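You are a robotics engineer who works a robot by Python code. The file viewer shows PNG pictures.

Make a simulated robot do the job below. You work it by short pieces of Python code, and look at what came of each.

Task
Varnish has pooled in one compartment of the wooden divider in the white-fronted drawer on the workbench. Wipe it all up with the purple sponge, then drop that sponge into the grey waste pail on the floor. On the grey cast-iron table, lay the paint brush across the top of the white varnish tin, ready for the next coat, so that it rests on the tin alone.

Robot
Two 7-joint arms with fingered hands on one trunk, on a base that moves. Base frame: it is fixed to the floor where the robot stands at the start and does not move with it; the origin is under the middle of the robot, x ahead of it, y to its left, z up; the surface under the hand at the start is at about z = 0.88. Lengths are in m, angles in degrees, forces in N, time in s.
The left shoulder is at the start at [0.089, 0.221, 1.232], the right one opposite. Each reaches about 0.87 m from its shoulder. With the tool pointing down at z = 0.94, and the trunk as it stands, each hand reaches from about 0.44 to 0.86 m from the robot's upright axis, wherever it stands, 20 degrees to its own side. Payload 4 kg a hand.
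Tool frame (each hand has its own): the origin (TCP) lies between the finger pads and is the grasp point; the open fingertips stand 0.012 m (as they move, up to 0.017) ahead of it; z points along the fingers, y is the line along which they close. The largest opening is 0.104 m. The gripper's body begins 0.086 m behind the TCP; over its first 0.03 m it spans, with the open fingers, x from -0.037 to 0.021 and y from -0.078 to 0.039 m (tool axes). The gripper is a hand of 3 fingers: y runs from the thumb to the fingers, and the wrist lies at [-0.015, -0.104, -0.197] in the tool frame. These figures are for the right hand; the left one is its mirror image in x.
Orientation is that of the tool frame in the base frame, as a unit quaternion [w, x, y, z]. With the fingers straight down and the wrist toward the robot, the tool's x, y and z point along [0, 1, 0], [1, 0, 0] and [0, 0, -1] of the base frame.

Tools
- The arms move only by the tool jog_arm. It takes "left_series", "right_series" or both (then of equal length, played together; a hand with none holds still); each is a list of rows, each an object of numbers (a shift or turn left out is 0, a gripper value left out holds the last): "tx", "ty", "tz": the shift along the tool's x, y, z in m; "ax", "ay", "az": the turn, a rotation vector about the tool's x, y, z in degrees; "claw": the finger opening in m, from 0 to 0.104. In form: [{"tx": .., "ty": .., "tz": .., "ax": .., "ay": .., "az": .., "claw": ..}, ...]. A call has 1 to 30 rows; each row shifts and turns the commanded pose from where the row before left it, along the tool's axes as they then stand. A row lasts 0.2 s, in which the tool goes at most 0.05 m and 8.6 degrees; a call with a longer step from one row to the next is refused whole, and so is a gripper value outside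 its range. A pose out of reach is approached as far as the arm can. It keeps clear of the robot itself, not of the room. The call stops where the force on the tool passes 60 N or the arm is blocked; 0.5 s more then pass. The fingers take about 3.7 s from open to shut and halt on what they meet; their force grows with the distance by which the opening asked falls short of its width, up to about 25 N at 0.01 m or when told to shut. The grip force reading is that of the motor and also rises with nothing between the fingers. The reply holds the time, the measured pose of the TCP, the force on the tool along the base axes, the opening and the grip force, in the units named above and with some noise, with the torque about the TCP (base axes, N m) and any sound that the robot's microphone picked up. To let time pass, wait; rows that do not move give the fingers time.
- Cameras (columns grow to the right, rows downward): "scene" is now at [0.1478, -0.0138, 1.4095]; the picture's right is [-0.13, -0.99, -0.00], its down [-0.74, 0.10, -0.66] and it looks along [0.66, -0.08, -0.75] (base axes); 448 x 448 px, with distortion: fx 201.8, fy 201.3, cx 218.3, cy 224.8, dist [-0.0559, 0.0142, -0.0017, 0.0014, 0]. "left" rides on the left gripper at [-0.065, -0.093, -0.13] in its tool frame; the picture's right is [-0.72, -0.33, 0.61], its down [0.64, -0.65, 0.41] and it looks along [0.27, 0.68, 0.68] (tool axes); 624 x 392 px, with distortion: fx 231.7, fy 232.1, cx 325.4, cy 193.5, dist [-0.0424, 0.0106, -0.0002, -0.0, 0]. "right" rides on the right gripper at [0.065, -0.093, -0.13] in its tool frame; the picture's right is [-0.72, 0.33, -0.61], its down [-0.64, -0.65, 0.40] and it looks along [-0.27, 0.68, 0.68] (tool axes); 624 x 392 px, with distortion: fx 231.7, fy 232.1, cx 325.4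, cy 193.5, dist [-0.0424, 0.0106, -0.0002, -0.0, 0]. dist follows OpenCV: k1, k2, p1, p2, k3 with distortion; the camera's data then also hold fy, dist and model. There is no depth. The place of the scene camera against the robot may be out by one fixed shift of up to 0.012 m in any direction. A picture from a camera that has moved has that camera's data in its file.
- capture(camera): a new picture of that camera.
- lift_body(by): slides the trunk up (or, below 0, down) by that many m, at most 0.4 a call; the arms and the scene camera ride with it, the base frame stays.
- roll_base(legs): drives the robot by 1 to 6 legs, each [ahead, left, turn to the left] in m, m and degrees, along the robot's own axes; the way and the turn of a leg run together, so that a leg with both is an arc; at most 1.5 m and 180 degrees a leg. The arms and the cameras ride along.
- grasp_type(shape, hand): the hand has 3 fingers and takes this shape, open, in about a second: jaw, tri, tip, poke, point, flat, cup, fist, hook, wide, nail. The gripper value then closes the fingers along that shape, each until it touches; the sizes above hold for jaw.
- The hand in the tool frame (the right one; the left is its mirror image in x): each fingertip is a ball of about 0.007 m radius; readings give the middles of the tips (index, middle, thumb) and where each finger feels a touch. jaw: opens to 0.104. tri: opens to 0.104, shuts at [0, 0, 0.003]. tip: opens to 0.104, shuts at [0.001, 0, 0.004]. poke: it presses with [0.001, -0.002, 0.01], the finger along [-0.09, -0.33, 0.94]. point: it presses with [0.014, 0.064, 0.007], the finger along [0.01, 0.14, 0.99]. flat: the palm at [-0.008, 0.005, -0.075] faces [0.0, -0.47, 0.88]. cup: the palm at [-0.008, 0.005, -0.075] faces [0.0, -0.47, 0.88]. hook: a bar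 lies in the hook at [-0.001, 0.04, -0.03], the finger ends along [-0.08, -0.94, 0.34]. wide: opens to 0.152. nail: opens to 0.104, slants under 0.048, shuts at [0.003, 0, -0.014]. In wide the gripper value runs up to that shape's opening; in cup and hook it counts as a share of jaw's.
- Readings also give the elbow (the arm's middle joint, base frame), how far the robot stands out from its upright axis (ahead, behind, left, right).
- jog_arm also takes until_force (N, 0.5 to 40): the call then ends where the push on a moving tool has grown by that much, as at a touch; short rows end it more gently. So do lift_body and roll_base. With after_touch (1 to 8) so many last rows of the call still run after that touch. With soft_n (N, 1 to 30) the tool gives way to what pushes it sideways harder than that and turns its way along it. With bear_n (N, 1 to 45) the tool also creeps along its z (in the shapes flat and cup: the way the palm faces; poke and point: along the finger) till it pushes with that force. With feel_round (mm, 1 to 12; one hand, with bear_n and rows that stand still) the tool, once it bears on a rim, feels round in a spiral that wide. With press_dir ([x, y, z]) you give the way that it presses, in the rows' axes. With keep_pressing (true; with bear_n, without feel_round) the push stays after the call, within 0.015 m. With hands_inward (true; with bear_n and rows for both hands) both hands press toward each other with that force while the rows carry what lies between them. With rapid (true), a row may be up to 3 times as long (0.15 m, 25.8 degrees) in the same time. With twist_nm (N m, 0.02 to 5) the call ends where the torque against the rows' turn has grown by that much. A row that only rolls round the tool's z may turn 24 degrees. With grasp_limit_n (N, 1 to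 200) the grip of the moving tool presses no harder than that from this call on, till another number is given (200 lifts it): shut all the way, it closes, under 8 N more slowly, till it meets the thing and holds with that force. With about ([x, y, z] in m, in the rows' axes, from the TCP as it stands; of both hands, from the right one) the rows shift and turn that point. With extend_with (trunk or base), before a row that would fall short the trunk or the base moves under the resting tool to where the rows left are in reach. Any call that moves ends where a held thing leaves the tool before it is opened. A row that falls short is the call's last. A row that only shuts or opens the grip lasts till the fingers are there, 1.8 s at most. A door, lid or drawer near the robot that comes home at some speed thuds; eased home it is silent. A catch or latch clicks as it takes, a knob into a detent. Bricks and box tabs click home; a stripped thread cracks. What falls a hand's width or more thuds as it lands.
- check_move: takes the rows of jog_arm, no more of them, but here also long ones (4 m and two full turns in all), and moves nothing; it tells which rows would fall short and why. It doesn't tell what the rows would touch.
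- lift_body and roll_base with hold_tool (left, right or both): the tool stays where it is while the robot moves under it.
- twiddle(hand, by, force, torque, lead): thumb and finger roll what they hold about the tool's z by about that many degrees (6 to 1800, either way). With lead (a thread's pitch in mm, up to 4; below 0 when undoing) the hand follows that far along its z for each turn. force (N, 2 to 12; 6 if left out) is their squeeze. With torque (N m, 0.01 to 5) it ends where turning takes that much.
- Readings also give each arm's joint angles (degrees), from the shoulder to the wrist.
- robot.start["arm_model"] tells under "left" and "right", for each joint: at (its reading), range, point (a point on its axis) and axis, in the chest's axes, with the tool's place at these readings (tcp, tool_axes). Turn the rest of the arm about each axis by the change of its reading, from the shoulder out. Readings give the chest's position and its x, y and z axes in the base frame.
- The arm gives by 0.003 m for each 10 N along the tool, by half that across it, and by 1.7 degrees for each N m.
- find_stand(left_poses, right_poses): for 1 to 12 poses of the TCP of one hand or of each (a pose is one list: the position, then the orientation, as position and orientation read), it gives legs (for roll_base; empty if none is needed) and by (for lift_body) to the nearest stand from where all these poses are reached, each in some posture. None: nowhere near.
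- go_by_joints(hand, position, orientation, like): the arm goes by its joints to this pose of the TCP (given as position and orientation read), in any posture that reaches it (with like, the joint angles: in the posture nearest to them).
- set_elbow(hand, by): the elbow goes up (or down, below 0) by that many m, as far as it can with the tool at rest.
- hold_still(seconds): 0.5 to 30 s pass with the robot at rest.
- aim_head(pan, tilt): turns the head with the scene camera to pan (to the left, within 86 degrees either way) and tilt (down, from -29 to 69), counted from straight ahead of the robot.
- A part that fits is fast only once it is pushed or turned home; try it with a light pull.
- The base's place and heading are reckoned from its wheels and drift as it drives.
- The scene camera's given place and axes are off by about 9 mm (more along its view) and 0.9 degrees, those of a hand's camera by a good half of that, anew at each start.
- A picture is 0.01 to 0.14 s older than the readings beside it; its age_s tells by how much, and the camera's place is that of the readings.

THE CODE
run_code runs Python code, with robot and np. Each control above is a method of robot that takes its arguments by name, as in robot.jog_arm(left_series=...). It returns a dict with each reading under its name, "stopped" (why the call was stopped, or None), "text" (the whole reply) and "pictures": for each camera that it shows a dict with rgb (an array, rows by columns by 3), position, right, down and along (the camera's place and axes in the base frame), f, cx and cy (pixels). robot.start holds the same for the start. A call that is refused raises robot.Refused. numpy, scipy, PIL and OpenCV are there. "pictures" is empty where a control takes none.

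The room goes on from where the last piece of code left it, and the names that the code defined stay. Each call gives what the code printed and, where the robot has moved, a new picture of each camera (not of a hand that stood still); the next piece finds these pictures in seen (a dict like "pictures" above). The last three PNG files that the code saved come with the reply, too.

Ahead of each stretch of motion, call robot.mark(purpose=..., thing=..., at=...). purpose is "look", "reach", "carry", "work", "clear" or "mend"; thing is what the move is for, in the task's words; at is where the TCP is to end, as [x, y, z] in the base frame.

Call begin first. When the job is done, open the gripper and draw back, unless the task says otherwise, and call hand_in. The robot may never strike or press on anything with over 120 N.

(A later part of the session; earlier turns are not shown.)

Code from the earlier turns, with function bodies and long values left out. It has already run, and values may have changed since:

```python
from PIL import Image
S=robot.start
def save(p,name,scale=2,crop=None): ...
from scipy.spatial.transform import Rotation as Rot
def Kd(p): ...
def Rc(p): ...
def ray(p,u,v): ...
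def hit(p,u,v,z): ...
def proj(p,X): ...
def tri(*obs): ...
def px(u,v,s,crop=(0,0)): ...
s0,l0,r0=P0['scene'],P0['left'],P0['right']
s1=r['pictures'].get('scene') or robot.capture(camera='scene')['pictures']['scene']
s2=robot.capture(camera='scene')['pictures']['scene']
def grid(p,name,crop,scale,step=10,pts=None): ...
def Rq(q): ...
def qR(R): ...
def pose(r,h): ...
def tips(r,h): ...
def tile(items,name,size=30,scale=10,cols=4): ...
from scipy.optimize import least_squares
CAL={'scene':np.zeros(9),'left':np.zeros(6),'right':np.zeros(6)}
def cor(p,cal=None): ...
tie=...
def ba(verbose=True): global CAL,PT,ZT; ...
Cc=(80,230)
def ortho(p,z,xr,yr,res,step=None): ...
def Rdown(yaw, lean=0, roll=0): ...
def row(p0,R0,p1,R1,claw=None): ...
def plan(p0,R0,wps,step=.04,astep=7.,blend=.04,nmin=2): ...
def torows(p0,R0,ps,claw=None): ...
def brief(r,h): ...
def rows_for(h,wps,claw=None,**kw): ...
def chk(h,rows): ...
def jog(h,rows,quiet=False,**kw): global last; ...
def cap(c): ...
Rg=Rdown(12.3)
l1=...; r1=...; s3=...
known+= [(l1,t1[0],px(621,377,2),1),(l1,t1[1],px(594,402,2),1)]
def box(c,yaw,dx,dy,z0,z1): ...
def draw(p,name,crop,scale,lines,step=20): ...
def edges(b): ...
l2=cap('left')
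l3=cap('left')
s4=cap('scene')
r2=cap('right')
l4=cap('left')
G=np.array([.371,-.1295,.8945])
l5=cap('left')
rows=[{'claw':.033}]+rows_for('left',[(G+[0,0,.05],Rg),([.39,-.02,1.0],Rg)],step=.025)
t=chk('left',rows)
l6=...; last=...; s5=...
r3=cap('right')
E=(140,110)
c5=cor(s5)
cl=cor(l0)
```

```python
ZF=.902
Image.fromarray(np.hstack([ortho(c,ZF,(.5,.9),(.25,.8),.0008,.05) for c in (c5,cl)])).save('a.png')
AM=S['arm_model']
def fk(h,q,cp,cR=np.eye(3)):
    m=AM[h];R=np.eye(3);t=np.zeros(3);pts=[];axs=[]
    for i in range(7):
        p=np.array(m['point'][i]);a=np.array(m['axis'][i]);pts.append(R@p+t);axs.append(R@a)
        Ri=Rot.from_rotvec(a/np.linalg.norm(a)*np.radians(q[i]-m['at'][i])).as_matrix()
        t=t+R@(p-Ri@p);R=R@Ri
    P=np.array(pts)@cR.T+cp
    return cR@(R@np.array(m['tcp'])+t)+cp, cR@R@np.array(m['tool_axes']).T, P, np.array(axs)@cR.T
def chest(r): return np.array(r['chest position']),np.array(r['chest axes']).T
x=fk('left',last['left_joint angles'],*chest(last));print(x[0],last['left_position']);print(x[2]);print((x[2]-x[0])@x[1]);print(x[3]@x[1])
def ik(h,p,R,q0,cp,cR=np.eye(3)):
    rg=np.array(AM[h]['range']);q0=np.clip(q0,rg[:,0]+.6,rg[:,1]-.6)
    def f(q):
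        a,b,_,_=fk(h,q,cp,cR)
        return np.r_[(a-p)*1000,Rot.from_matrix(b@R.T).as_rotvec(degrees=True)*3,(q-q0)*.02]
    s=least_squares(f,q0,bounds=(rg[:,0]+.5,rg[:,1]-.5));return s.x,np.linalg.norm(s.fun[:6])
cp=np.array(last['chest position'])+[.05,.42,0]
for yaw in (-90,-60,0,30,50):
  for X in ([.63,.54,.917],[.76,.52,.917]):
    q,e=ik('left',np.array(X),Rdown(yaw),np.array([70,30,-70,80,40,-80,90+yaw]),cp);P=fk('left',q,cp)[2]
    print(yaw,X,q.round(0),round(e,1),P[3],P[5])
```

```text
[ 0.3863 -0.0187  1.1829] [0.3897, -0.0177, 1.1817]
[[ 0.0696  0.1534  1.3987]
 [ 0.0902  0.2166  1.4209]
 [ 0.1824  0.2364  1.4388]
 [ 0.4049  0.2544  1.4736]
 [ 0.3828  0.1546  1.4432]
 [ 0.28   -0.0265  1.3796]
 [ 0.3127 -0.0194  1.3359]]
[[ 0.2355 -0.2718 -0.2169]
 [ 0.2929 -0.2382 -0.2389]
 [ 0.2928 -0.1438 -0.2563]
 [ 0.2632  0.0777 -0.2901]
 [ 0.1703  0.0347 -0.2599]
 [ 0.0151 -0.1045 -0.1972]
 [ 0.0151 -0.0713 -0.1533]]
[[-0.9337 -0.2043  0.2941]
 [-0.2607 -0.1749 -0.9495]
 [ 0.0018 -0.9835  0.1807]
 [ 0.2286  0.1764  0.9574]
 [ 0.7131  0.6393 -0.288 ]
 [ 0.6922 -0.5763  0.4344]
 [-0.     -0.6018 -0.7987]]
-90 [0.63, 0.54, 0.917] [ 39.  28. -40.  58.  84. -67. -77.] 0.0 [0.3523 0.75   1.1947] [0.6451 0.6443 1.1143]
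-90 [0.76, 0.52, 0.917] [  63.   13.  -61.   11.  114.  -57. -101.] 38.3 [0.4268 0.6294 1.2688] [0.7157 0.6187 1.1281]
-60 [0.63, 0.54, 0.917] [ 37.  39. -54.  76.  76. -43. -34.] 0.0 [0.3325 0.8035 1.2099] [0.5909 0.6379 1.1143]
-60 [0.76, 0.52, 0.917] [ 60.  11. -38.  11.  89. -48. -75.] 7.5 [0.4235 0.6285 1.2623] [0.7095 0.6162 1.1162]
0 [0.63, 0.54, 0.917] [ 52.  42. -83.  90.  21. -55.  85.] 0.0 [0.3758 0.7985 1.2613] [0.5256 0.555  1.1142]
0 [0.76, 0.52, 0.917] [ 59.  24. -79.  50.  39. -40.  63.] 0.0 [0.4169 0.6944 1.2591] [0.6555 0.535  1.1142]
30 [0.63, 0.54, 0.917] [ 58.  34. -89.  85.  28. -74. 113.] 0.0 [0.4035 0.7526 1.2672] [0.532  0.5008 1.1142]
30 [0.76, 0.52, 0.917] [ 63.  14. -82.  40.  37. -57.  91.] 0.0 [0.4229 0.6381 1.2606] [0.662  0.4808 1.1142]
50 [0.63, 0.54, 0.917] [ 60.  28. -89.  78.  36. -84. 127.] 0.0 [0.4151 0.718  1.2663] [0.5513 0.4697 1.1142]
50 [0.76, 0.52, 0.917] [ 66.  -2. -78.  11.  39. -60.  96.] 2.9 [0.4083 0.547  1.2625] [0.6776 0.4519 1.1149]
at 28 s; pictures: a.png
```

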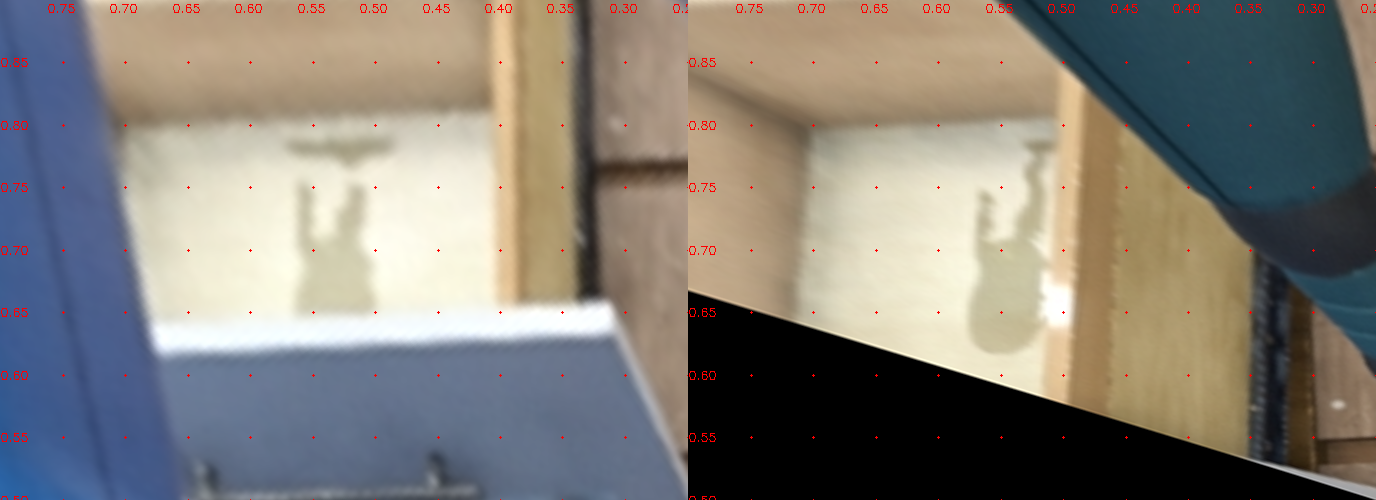

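```python
robot.mark(purpose='carry',thing='purple sponge',at=[.47,.39,1.18])
last=robot.roll_base(legs=[[.08,.41,0]]);brief(last,'left')
last=robot.aim_head(pan=12,tilt=50)
s6=cap('scene');l7=cap('left');r4=cap('right')
save(s6,'a.png',3);save(l7,'b.png',2);save(r4,'c.png',2)
```

```text
stopped: None | t 31.7
  left_position [0.4679, 0.3912, 1.1809]
  left_orientation [0.0, 0.627, 0.779, 0.001]
  left_wrist_force [-0.2, -0.1, 0.2]
  left_wrist_torque [-0.01, 0.01, -0.02]
  left_opening 0.0329
  left_gripper_force 0.3
  left_shape jaw
  left_fingertips [[-0.0054, 0.0215, 0.0038], [0.0111, 0.0209, 0.0049], [-0.0001, -0.0328, 0.004]]
  left_joint angles [96.9, 32.0, -88.1, 132.9, 61.7, -98.8, 133.7]
  left_elbow [0.4844, 0.6647, 1.4734]
  trunk travel left (down, up) [-0.814, 0.126]
  robot x, y, heading [0.0797, 0.4096, -0.1]
  stands out [0.569, 0.314, 0.332, 0.576]
at 33 s; pictures: scene, right, left, a.png, b.png, c.png
```

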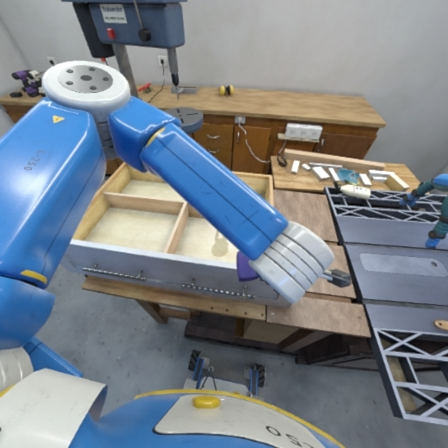

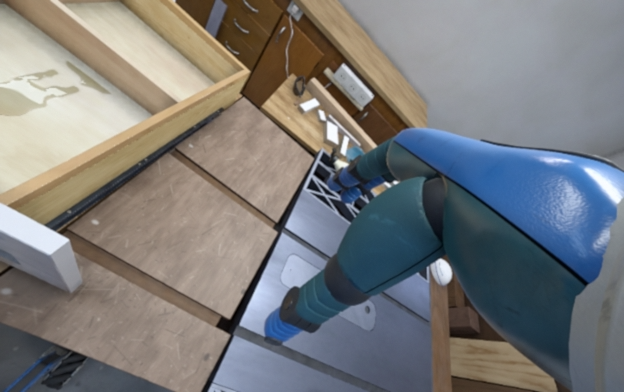

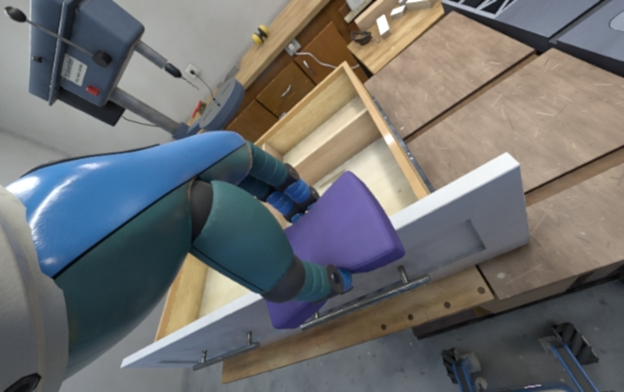

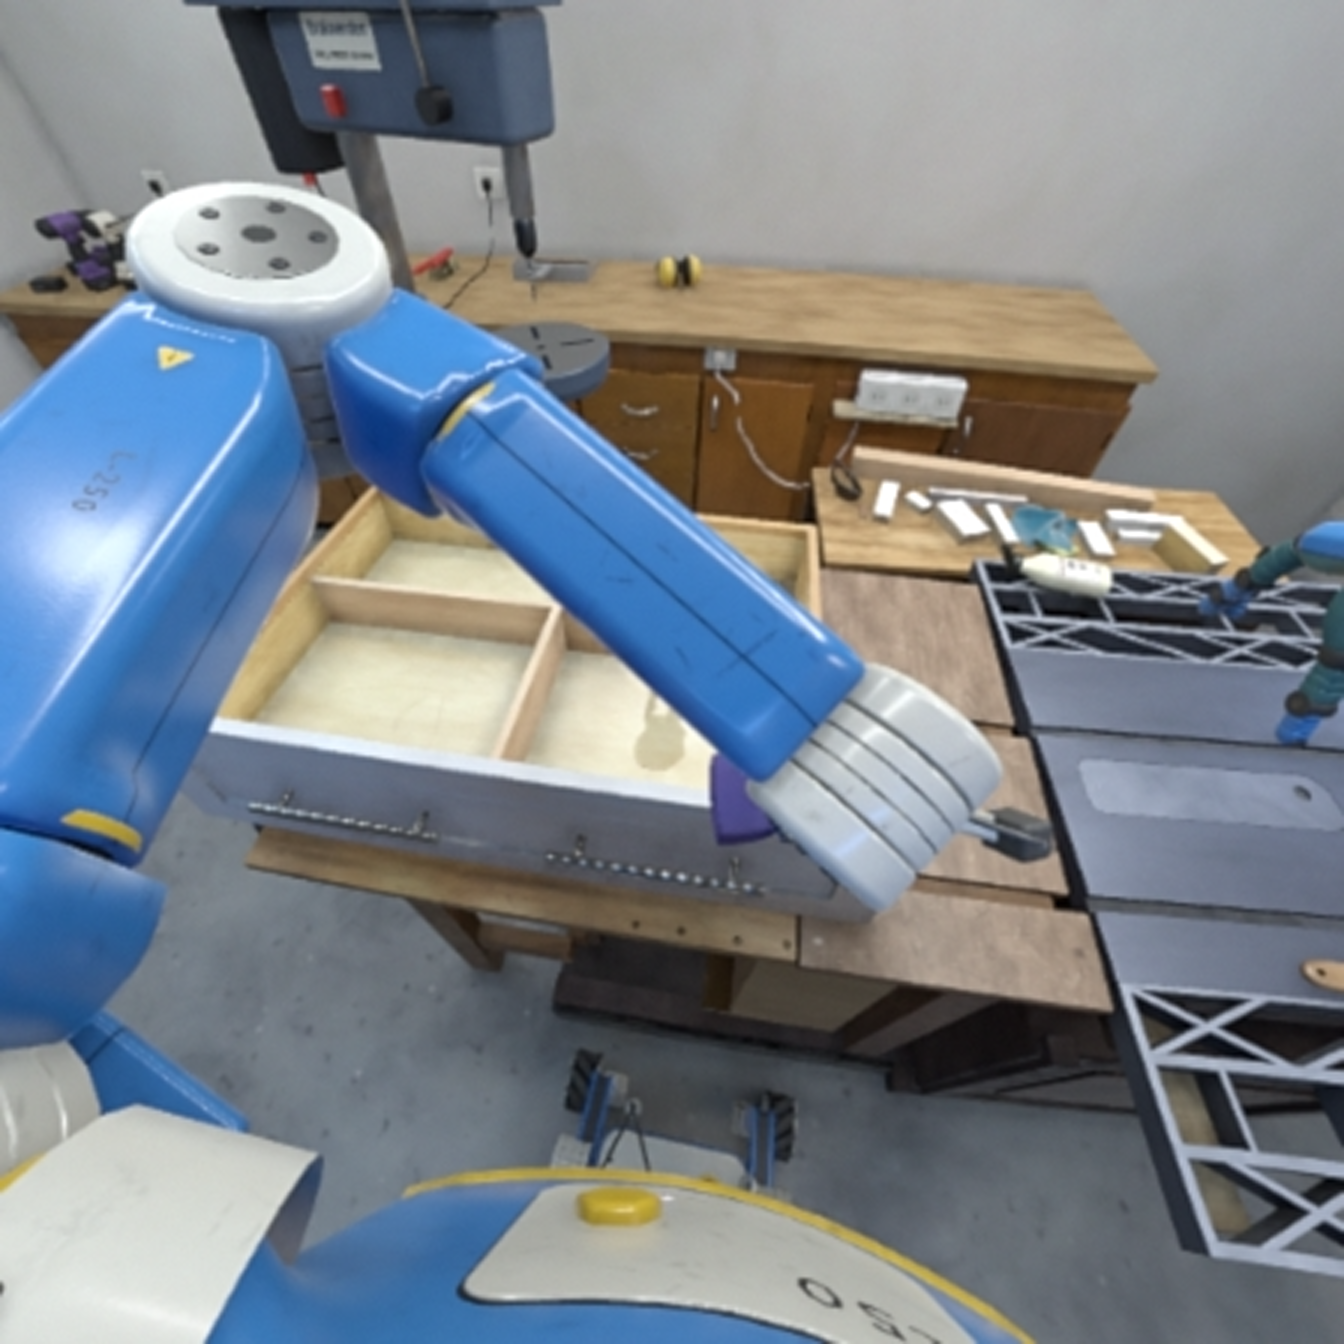

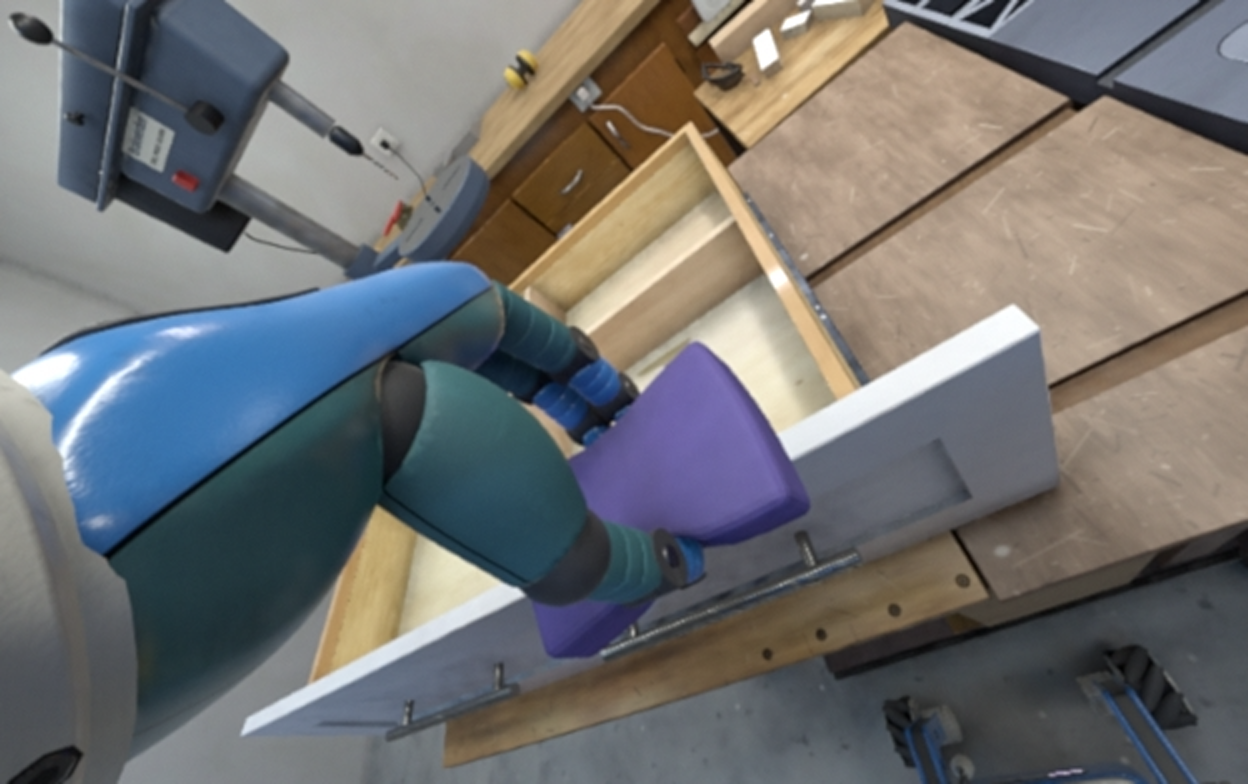

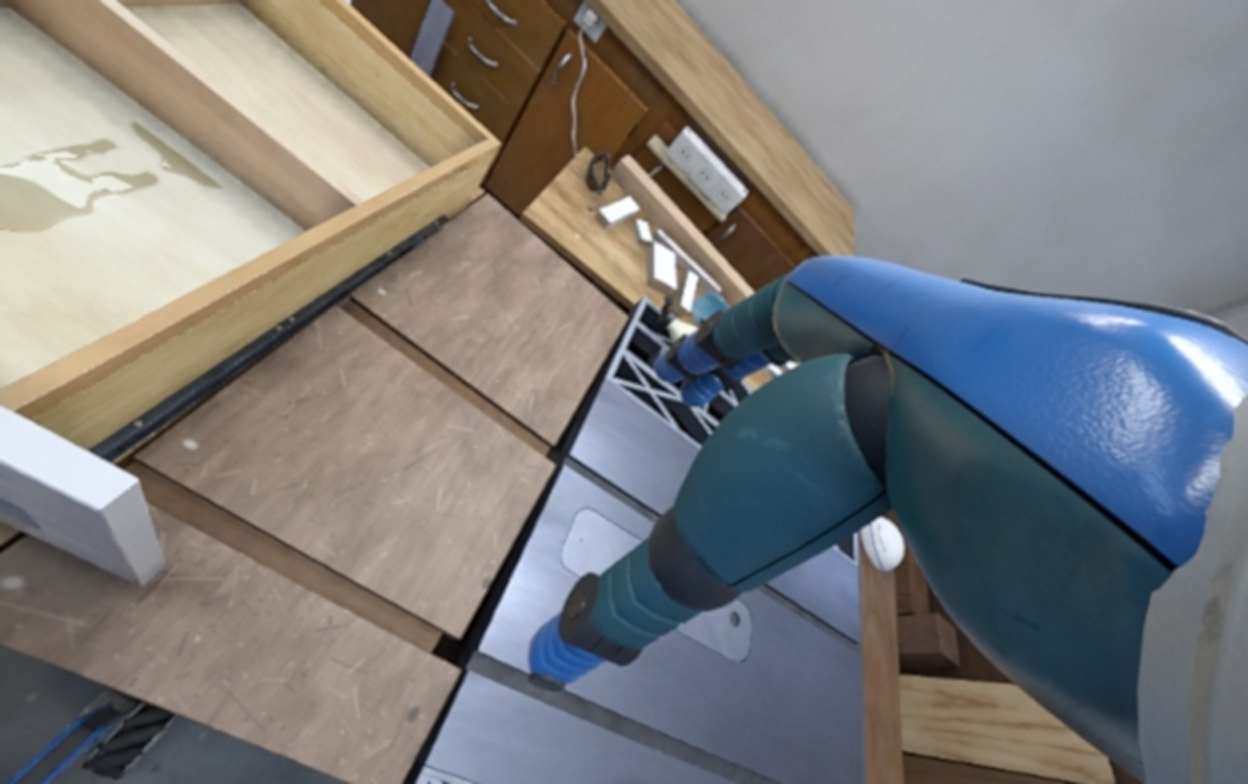

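```python
for p in (s0,s1,s2,s3,s4,s5,l0,l1,l2,l3,l4,l5,l6,r0,r1,r2,r3): p['st']=0
for p in (s6,l7,r4): p['st']=1
ST=1;OFF={0:np.zeros(3),1:np.zeros(3)}
cor0=cor
def cor(p,cal=None,off=None):
    q=cor0(p,cal);o=(off or OFF)[p['st']];Rz=Rot.from_rotvec([0,0,o[2]]).as_matrix()
    q['position']=Rz@q['position']+[o[0],o[1],0]
    for k in('right','down','along'): q[k]=Rz@q[k]
    return q
def cap(c):
    p=robot.capture(camera=c)['pictures'][c];p['cam']=c;p['hd']=last['robot x, y, heading'][2];p['st']=ST;return p
def ba(verbose=True,only=None):
    global CAL,ZT,PT,OFF
    names=list(tie);sts=[k for k in OFF if k!=ST];n0=22+3*len(sts)
    X0=[tri(*[(cor(p),*uv) for p,uv in tie[n][1]])[0] for n in names]
    def un(x):
        off={k:x[22+3*i:25+3*i] for i,k in enumerate(sts)};off[ST]=np.zeros(3)
        return {'scene':x[:9],'left':x[9:15],'right':x[15:21]},x[21],x[n0:].reshape(-1,3),off
    by={}
    for i,n in enumerate(names):
        for p,uv in tie[n][1]: by.setdefault(id(p),[p,[],[]]);by[id(p)][1].append(i);by[id(p)][2].append(uv)
    ont=[i for i,n in enumerate(names) if tie[n][0]]
    def f(x):
        cal,zt,X,off=un(x);res=[];cache={}
        def cc(p):
            if id(p) not in cache: cache[id(p)]=cor(p,cal,off)
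            return cache[id(p)]
        for p,ii,uv in by.values(): res+=list(np.ravel(proj(cc(p),X[ii])-uv)/.5)
        res+=list((X[ont,2]-zt)/.0007)
        for p,Xk,uv,s in known: res+=list((proj(cc(p),Xk)[0]-uv)/s)
        res+=list(x[:3]/.012)+list(x[3:6]/.007)+list(x[6:9]/.006)+list(x[9:12]/.007)+list(x[12:15]/.004)+list(x[15:18]/.007)+list(x[18:21]/.004)+list(x[22:n0]/.05)
        return np.array(res)
    s=least_squares(f,np.r_[CAL['scene'],CAL['left'],CAL['right'],.88,np.ravel([OFF[k] for k in sts]),np.ravel(X0)],loss='soft_l1',x_scale=.01,max_nfev=40)
    CAL,ZT,X,OFF=un(s.x);PT=dict(zip(names,X))
    if verbose:
        print(CAL,ZT,OFF,s.cost)
        for n in names:
            if any(p['st']==ST for p,_ in tie[n][1]): print(n,PT[n],[np.round(proj(cor(p),PT[n])[0]-uv,1).tolist() for p,uv in tie[n][1]])
def add(n,*obs,t=0):
    tie.setdefault(n,(t,[]))[1].extend(obs)
add('A',(s6,px(1302,793,3)),(r4,px(735,619,2)))
add('bh',(s6,px(1320,974,3)));add('G',(s6,px(1118,984,3)));add('F',(s6,px(1210,1256,3)))
add('spot1',(s6,px(820,941,3)),(l7,px(1003,551,2)),(r4,px(12,583,2)))
add('spot2',(l7,px(804,256,2)),(r4,px(381,291,2)))
add('spot3',(l0,px(929,469,4,Cc)),(r4,px(190,444,2)))
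add('hole1',(s6,px(786,944,3)),(l7,px(962,580,2)))
add('fr',(l7,px(1039,328,2)),(r4,px(101,511,2)));add('frb',(l7,px(1013,304,2)),(r4,px(137,478,2)));add('frbot',(l7,px(1059,485,2)),(r4,px(141,587,2)))
add('backr',(l7,px(690,121,2)),(r4,px(501,142,2)),(s6,px(817,524,3)),(s4,px(650,98,7,(0,100))))
add('cross',(s6,px(556,607,3)))
add('fl',(l7,px(241,735,2)),(s1,px(470,368,3)))
add('run1',(r4,px(112,142,2)))
add('stl',(r4,px(133,124,2)),(s5,px(543,449,8,E)));add('str',(r4,px(221,186,2)),(s5,px(663,498,8,E)))
add('run2',(r4,px(156,176,2)),(s5,px(588,508,8,E)))
ba()
grid(r4,'a.png',(0,0,200,150),6)
grid(s6,'b.png',(160,190,280,290),8)
```

```text
{'scene': array([-0.0129,  0.0066,  0.0065, -0.0054, -0.0036,  0.0037,  0.0101,
        0.0099, -0.0003]), 'left': array([-0.0053,  0.0009, -0.0099,  0.0012,  0.0018,  0.003 ]), 'right': array([ 0.0077, -0.0028, -0.0009,  0.0012, -0.001 ,  0.006 ])} 0.8796039897167952 {0: array([-0.0021, -0.0028, -0.003 ]), 1: array([0., 0., 0.])} 51.546799976280795
A [ 0.7689 -0.3363  0.8795] [[-0.1, -0.2], [0.2, -0.1], [-0.1, 0.0], [-0.4, 0.1], [-0.0, -0.3], [0.2, 0.4], [0.0, -0.1], [0.3, -0.1]]
F [ 0.2521 -0.0443  0.8795] [[0.2, -0.1], [-0.1, 0.0], [-0.4, -0.4], [-0.0, 0.1], [-0.0, 0.7]]
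G [ 0.4735 -0.0244  0.8795] [[0.5, 0.1], [0.3, 0.2], [0.1, -0.3], [-1.6, 0.0], [-0.7, 0.2], [0.2, -0.2], [0.1, -0.6]]
bh [ 0.5182 -0.2372  0.8949] [[0.2, 0.0], [0.0, 0.2], [0.6, -0.2], [-0.3, 0.2], [0.3, 0.8], [0.4, -0.3]]
cross [0.8104 0.7018 0.986 ] [[0.1, 0.2], [-0.0, 0.1], [0.1, -0.6]]
fr [0.505  0.244  1.0796] [[-0.8, 0.5], [0.1, 0.2], [-0.0, -0.3], [0.5, 0.1], [0.1, -1.2]]
frb [0.5219 0.2454 1.0794] [[-0.1, -0.6], [0.4, 0.1], [-0.0, -0.1], [-0.2, 0.1], [0.0, 0.4]]
frbot [0.4901 0.244  0.871 ] [[-0.2, -0.2], [-0.7, 0.4], [-0.8, 0.6], [0.3, -0.4], [-0.1, -0.5]]
spot1 [0.4607 0.3001 0.8699] [[0.5, 0.1], [0.4, 0.1], [0.3, 0.0], [0.1, -0.2], [-0.2, 0.2], [-0.7, 0.1], [-0.3, -0.3], [-0.0, 0.3]]
spot2 [0.8333 0.3168 0.8717] [[0.2, 0.1], [-0.2, -0.4], [-0.1, 0.0], [0.1, 0.2]]
run1 [0.7486 0.5494 0.91  ] [[0.5, 0.3], [-0.1, -1.4], [-0.4, 0.1]]
hole1 [0.4499 0.3349 0.87  ] [[0.2, 0.2], [0.1, 0.1], [0.2, -0.4], [0.1, 0.3], [-0.1, 0.1]]
spot3 [0.5879 0.3063 0.8686] [[0.0, 0.1], [0.0, -0.0]]
backr [1.0625 0.3499 0.9907] [[-0.1, -0.3], [0.2, 0.0], [-0.4, 0.4], [-0.1, 0.2]]
fl [0.4676 1.0894 1.0791] [[0.1, 0.0], [-0.0, -0.2]]
stl [0.7833 0.5694 0.901 ] [[-0.0, -0.1], [0.2, 0.4]]
str [0.7908 0.4844 0.8999] [[0.0, 0.0], [-0.1, -0.1]]
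run2 [0.7535 0.5135 0.9021] [[-0.0, -0.1], [0.2, 0.3]]
at 33 s; pictures: a.png, b.png
```

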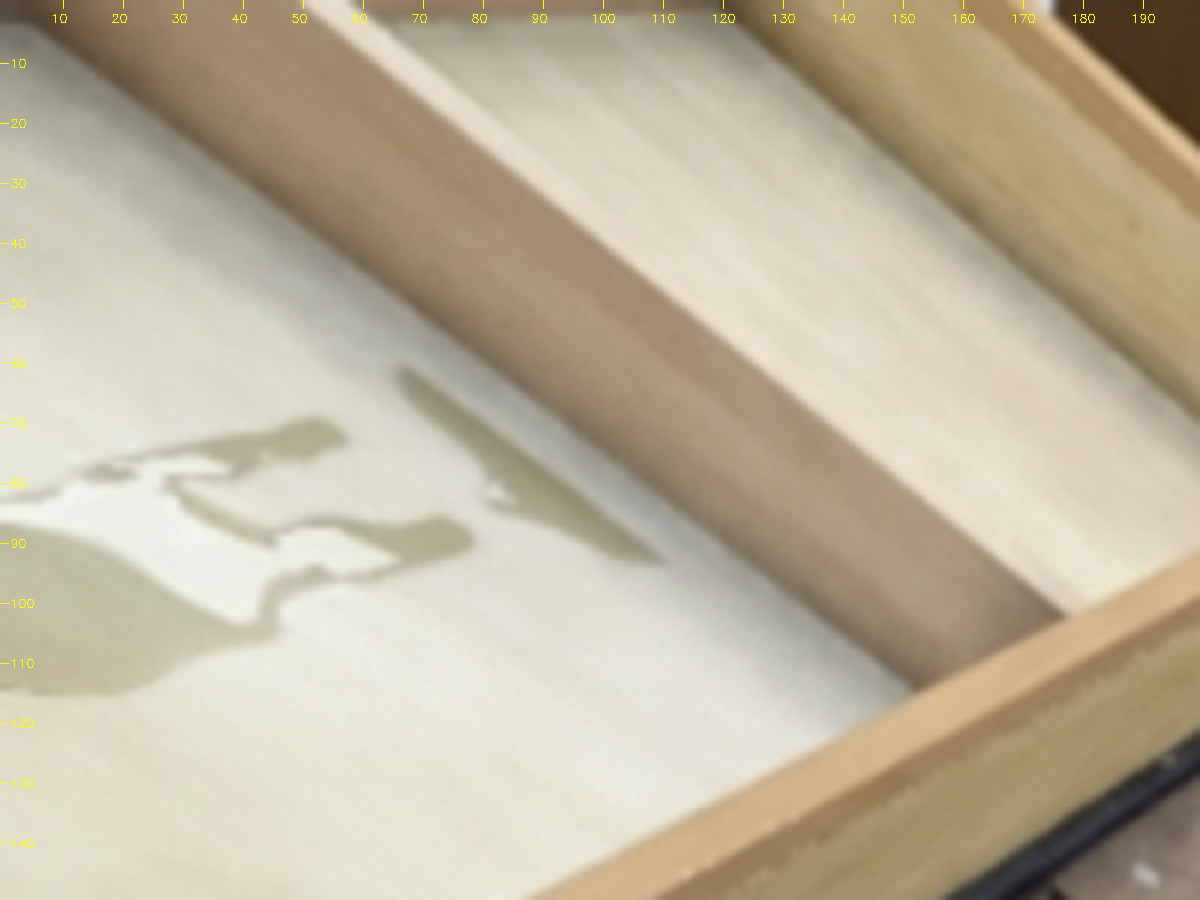

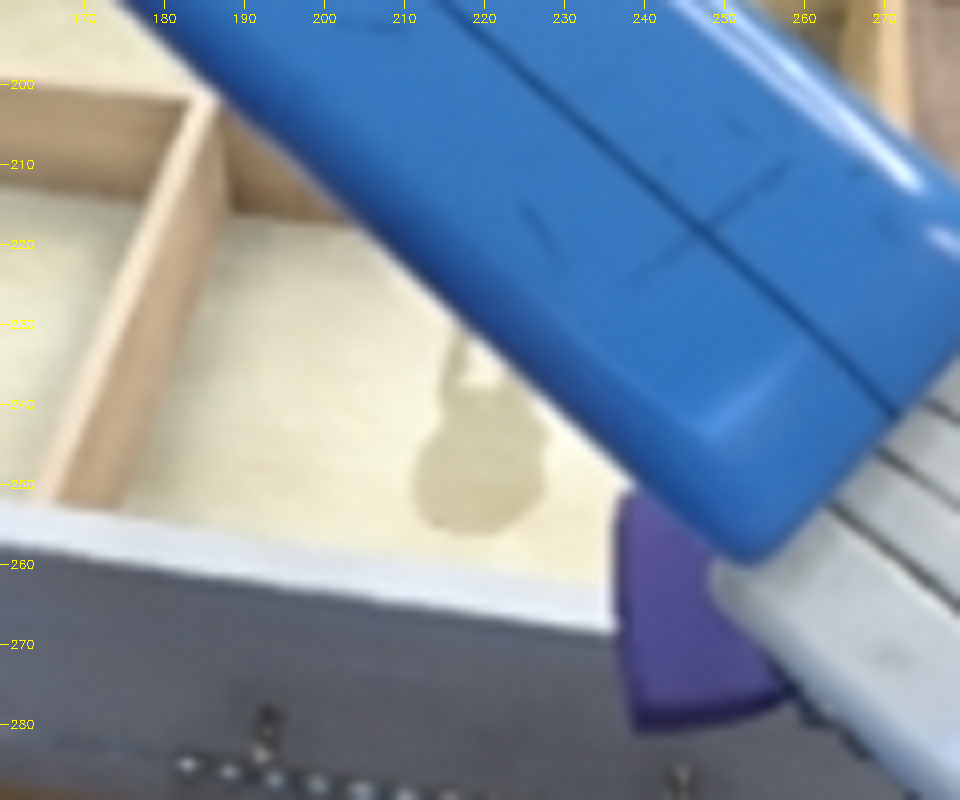

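```python
tie['run1'][1].pop()
Rd=(Rot.from_euler('z',2.5,degrees=True)*Rot.from_euler('y',4.,degrees=True)).as_matrix();Od=np.array([.787,.527,.9005])
def ind(p):
    q=dict(cor(p));q['position']=Rd.T@(q['position']-Od)
    for k in('right','down','along'): q[k]=Rd.T@q[k]
    return q
def W(u,v,w): return Od+Rd@np.array([u,v,w])
def Dd(X): return Rd.T@(np.array(X)-Od)
for n in('fr','frb','frbot','fl','backr','cross','fc','stl','str','run2'): print(n,Dd(PT[n]))
def maps(ps,name,xr=(-.26,.06),yr=(-.14,.14),res=.0006):
    T=[ortho(ind(p),0,xr,yr,res,.05) for p in ps]
    if len(T)==4: im=np.vstack([np.hstack(T[:2]),np.hstack(T[2:])])
    else: im=np.hstack(T)
    Image.fromarray(im).save(name)
maps([s6,r4,l0,s5],'a.png')
for yaw in(-80,-90):
    Rw=Rd@Rdown(yaw);p,R=pose(last,'left')
    ps=[(W(-.16,0,.27),Rd@Rdown(-45)),(W(-.13,0,.15),Rw),(W(-.13,0,.013),Rw),(W(-.03,0,.013),Rw),(W(-.03,-.03,.013),Rw),(W(-.03,.03,.013),Rw)]
    print(yaw,chk('left',torows(p,R,ps)))
    for dz in(0,-.06,-.1):
        cp=np.array(last['chest position'])+[0,0,dz]
        for X in(ps[2][0],ps[3][0]):
            q,e=ik('left',X,Rw,np.array([60,30,-80,80,60,-60,0]),cp);P=fk('left',q,cp)[2];print(dz,q.round(0),round(e,1),P[3],P[5])
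```

```text
fr [-0.3059 -0.2705  0.1581]
frb [-0.289  -0.2698  0.1591]
frbot [-0.3062 -0.2698 -0.051 ]
fl [-0.3063  0.5758  0.1576]
backr [ 0.2606 -0.1889  0.1086]
cross [0.0249 0.1736 0.0875]
fc [0.0231 0.1768 0.0023]
stl [-0.0019  0.0426  0.0003]
str [ 0.0019 -0.0427 -0.0004]
run2 [-0.0341 -0.012  -0.0008]
-80 left hand would fall short: row 4, 5, 6 (row 4: the arm is stretched; short by 0.024 m and 0.0 degrees; the last pose is in reach with the trunk moved by -0.05 m; with extend_with the robot looks for a place from which the rows are in reach)
left fingertips at the last pose, as now bent (base frame): [[0.755, 0.532, 0.912], [0.771, 0.537, 0.909], [0.749, 0.587, 0.912]]
0 [ 43.  34. -54.  63.  92. -55. -60.] 0.0 [0.3901 0.7616 1.22  ] [0.6642 0.6271 1.1196]
0 [ 61.  14. -57.  11. 110. -59. -90.] 15.4 [0.4536 0.628  1.2643] [0.7403 0.6283 1.1187]
-0.06 [ 46.  41. -54.  73.  93. -58. -52.] 0.0 [0.394  0.7875 1.187 ] [0.6642 0.6271 1.1196]
-0.06 [ 63.  17. -45.  17.  97. -67. -82.] 0.2 [0.4621 0.6452 1.2233] [0.7636 0.6314 1.1127]
-0.1 [ 48.  44. -53.  79.  94. -60. -48.] 0.0 [0.397  0.7999 1.1653] [0.6642 0.6271 1.1196]
-0.1 [ 60.  25. -47.  35.  96. -69. -71.] 0.1 [0.4556 0.6898 1.1827] [0.7639 0.6315 1.1126]
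-90 left hand would fall short: row 4, 5, 6 (row 4: the arm is stretched; short by 0.043 m and 0.0 degrees; the last pose is in reach with the trunk moved by -0.1 m; with extend_with the robot looks for a place from which the rows are in reach)
left fingertips at the last pose, as now bent (base frame): [[0.751, 0.533, 0.912], [0.768, 0.534, 0.91], [0.755, 0.588, 0.911]]
0 [ 45.  31. -51.  56.  95. -63. -74.] 0.0 [0.4003 0.7424 1.2199] [0.6826 0.6269 1.1183]
0 [ 62.  14. -63.  11. 116. -62. -98.] 25.9 [0.4547 0.6271 1.2664] [0.7422 0.6268 1.1226]
-0.06 [ 47.  37. -52.  67.  96. -65. -65.] 0.0 [0.4026 0.7706 1.1837] [0.6826 0.6269 1.1183]
-0.06 [ 66.  16. -53.  11. 106. -71. -94.] 10.4 [0.4668 0.6286 1.2333] [0.7659 0.6299 1.1154]
-0.1 [ 49.  41. -51.  73.  97. -67. -60.] 0.0 [0.4053 0.7839 1.1606] [0.6826 0.6269 1.1183]
-0.1 [ 68.  16. -46.  11.  99. -76. -91.] 2.0 [0.4733 0.6307 1.2112] [0.7791 0.6311 1.112 ]
at 33 s; pictures: scene, a.png
```

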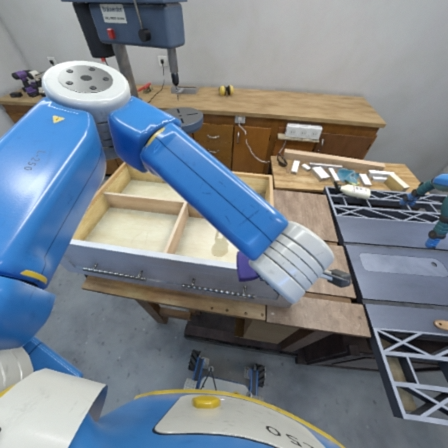

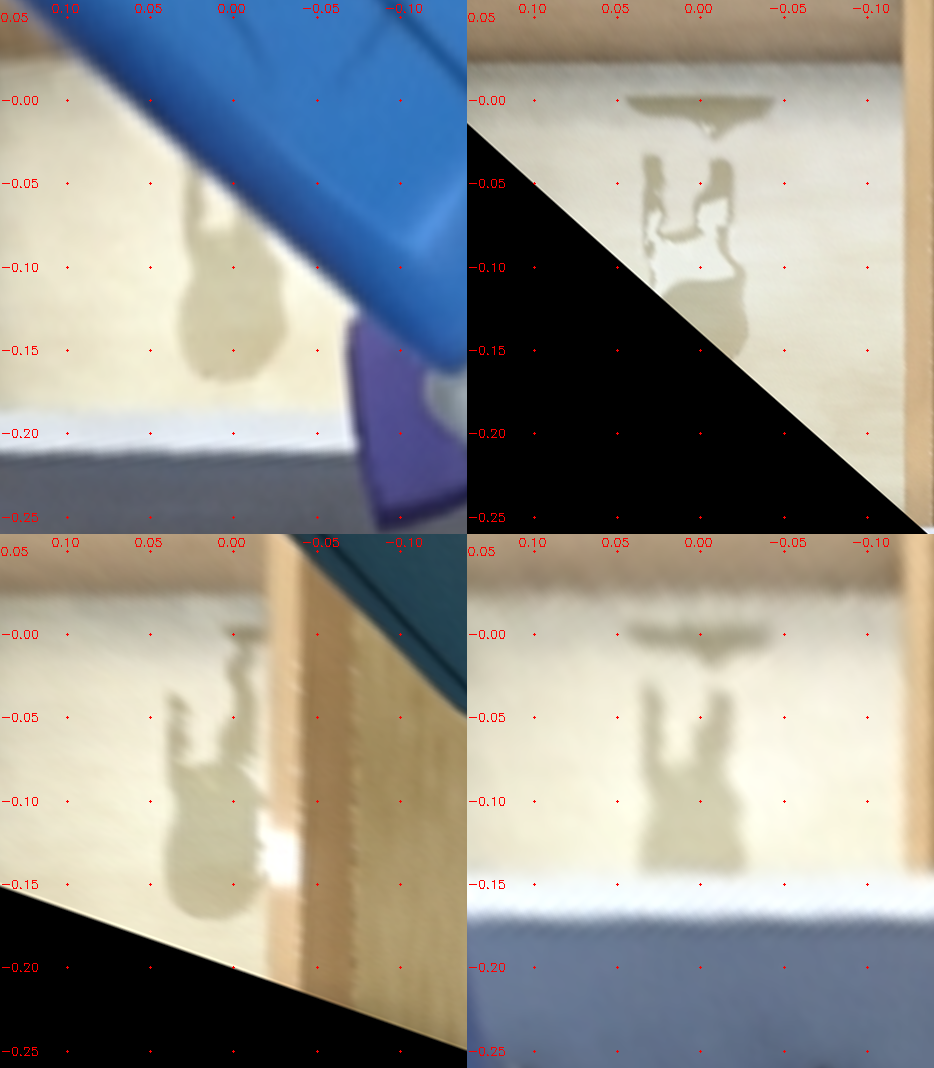

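```python
def Rw(yaw): return Rd@Rdown(yaw)
rows=rows_for('left',[(W(-.16,0,.26),Rw(-55)),(W(-.138,0,.115),Rw(-85))],step=.035,blend=.08)
t=chk('left',rows);print(len(rows),t)
if t.startswith('every'):
    robot.mark(purpose='carry',thing='purple sponge',at=list(W(-.138,0,.055)))
    jog('left',rows)
    if last['stopped'] is None:
        P=fk('left',last['left_joint angles'],*chest(last))[2];print(P)
        if last['left_elbow'][2]>1.3:
            last=robot.lift_body(by=-.06);brief(last,'left')
    s7=cap('scene');l8=cap('left');r5=cap('right')
    save(s7,'a.png',3);save(l8,'b.png',2);save(r5,'c.png',2)
```

```text
16 every row is in reach
left fingertips at the last pose, as now bent (base frame): [[0.654, 0.498, 1.021], [0.67, 0.501, 1.019], [0.652, 0.553, 1.021]]
stopped: None | t 36.6
  left_position [0.6585, 0.521, 1.024]
  left_orientation [0.001, 0.997, 0.066, -0.036]
  left_wrist_force [0.3, 1.1, -0.4]
  left_wrist_torque [-0.05, -0.02, 0.01]
  left_opening 0.0329
  left_gripper_force 0.4
  left_shape jaw
  left_fingertips [[-0.0054, 0.0215, 0.0038], [0.0111, 0.0209, 0.0049], [-0.0001, -0.0328, 0.004]]
  left_joint angles [66.2, 49.7, -83.3, 77.5, 121.4, -46.3, -60.3]
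  left_elbow [0.4309, 0.7999, 1.3452]
  left joints allow a turn about the tool's z of [80.0, -20.0]
  trunk travel left (down, up) [-0.814, 0.126]
  robot x, y, heading [0.0797, 0.4093, -0.1]
  stands out [0.648, 0.314, 0.468, 0.577]
[[0.1482 0.5634 1.3996]
 [0.167  0.6298 1.4114]
 [0.241  0.6889 1.3954]
 [0.4297 0.8037 1.3476]
 [0.5195 0.7636 1.3061]
 [0.6698 0.6295 1.2237]
 [0.6712 0.5964 1.1798]]
stopped: None | t 37.9
  left_position [0.6586, 0.5215, 0.9656]
  left_orientation [0.0, 0.997, 0.066, -0.035]
  left_wrist_force [-0.6, 0.0, 0.5]
  left_wrist_torque [-0.01, 0.02, 0.0]
  left_opening 0.0329
  left_gripper_force 1.2
  left_shape jaw
  left_fingertips [[-0.0054, 0.0215, 0.0038], [0.0111, 0.0209, 0.0049], [-0.0001, -0.0328, 0.004]]
  left_joint angles [66.5, 49.7, -83.6, 77.6, 121.6, -46.1, -60.2]
  left_elbow [0.4276, 0.8015, 1.2857]
  trunk travel left (down, up) [-0.754, 0.186]
  robot x, y, heading [0.0797, 0.4093, -0.1]
  stands out [0.648, 0.314, 0.469, 0.577]
at 38 s; pictures: scene, right, left, a.png, b.png, c.png
```

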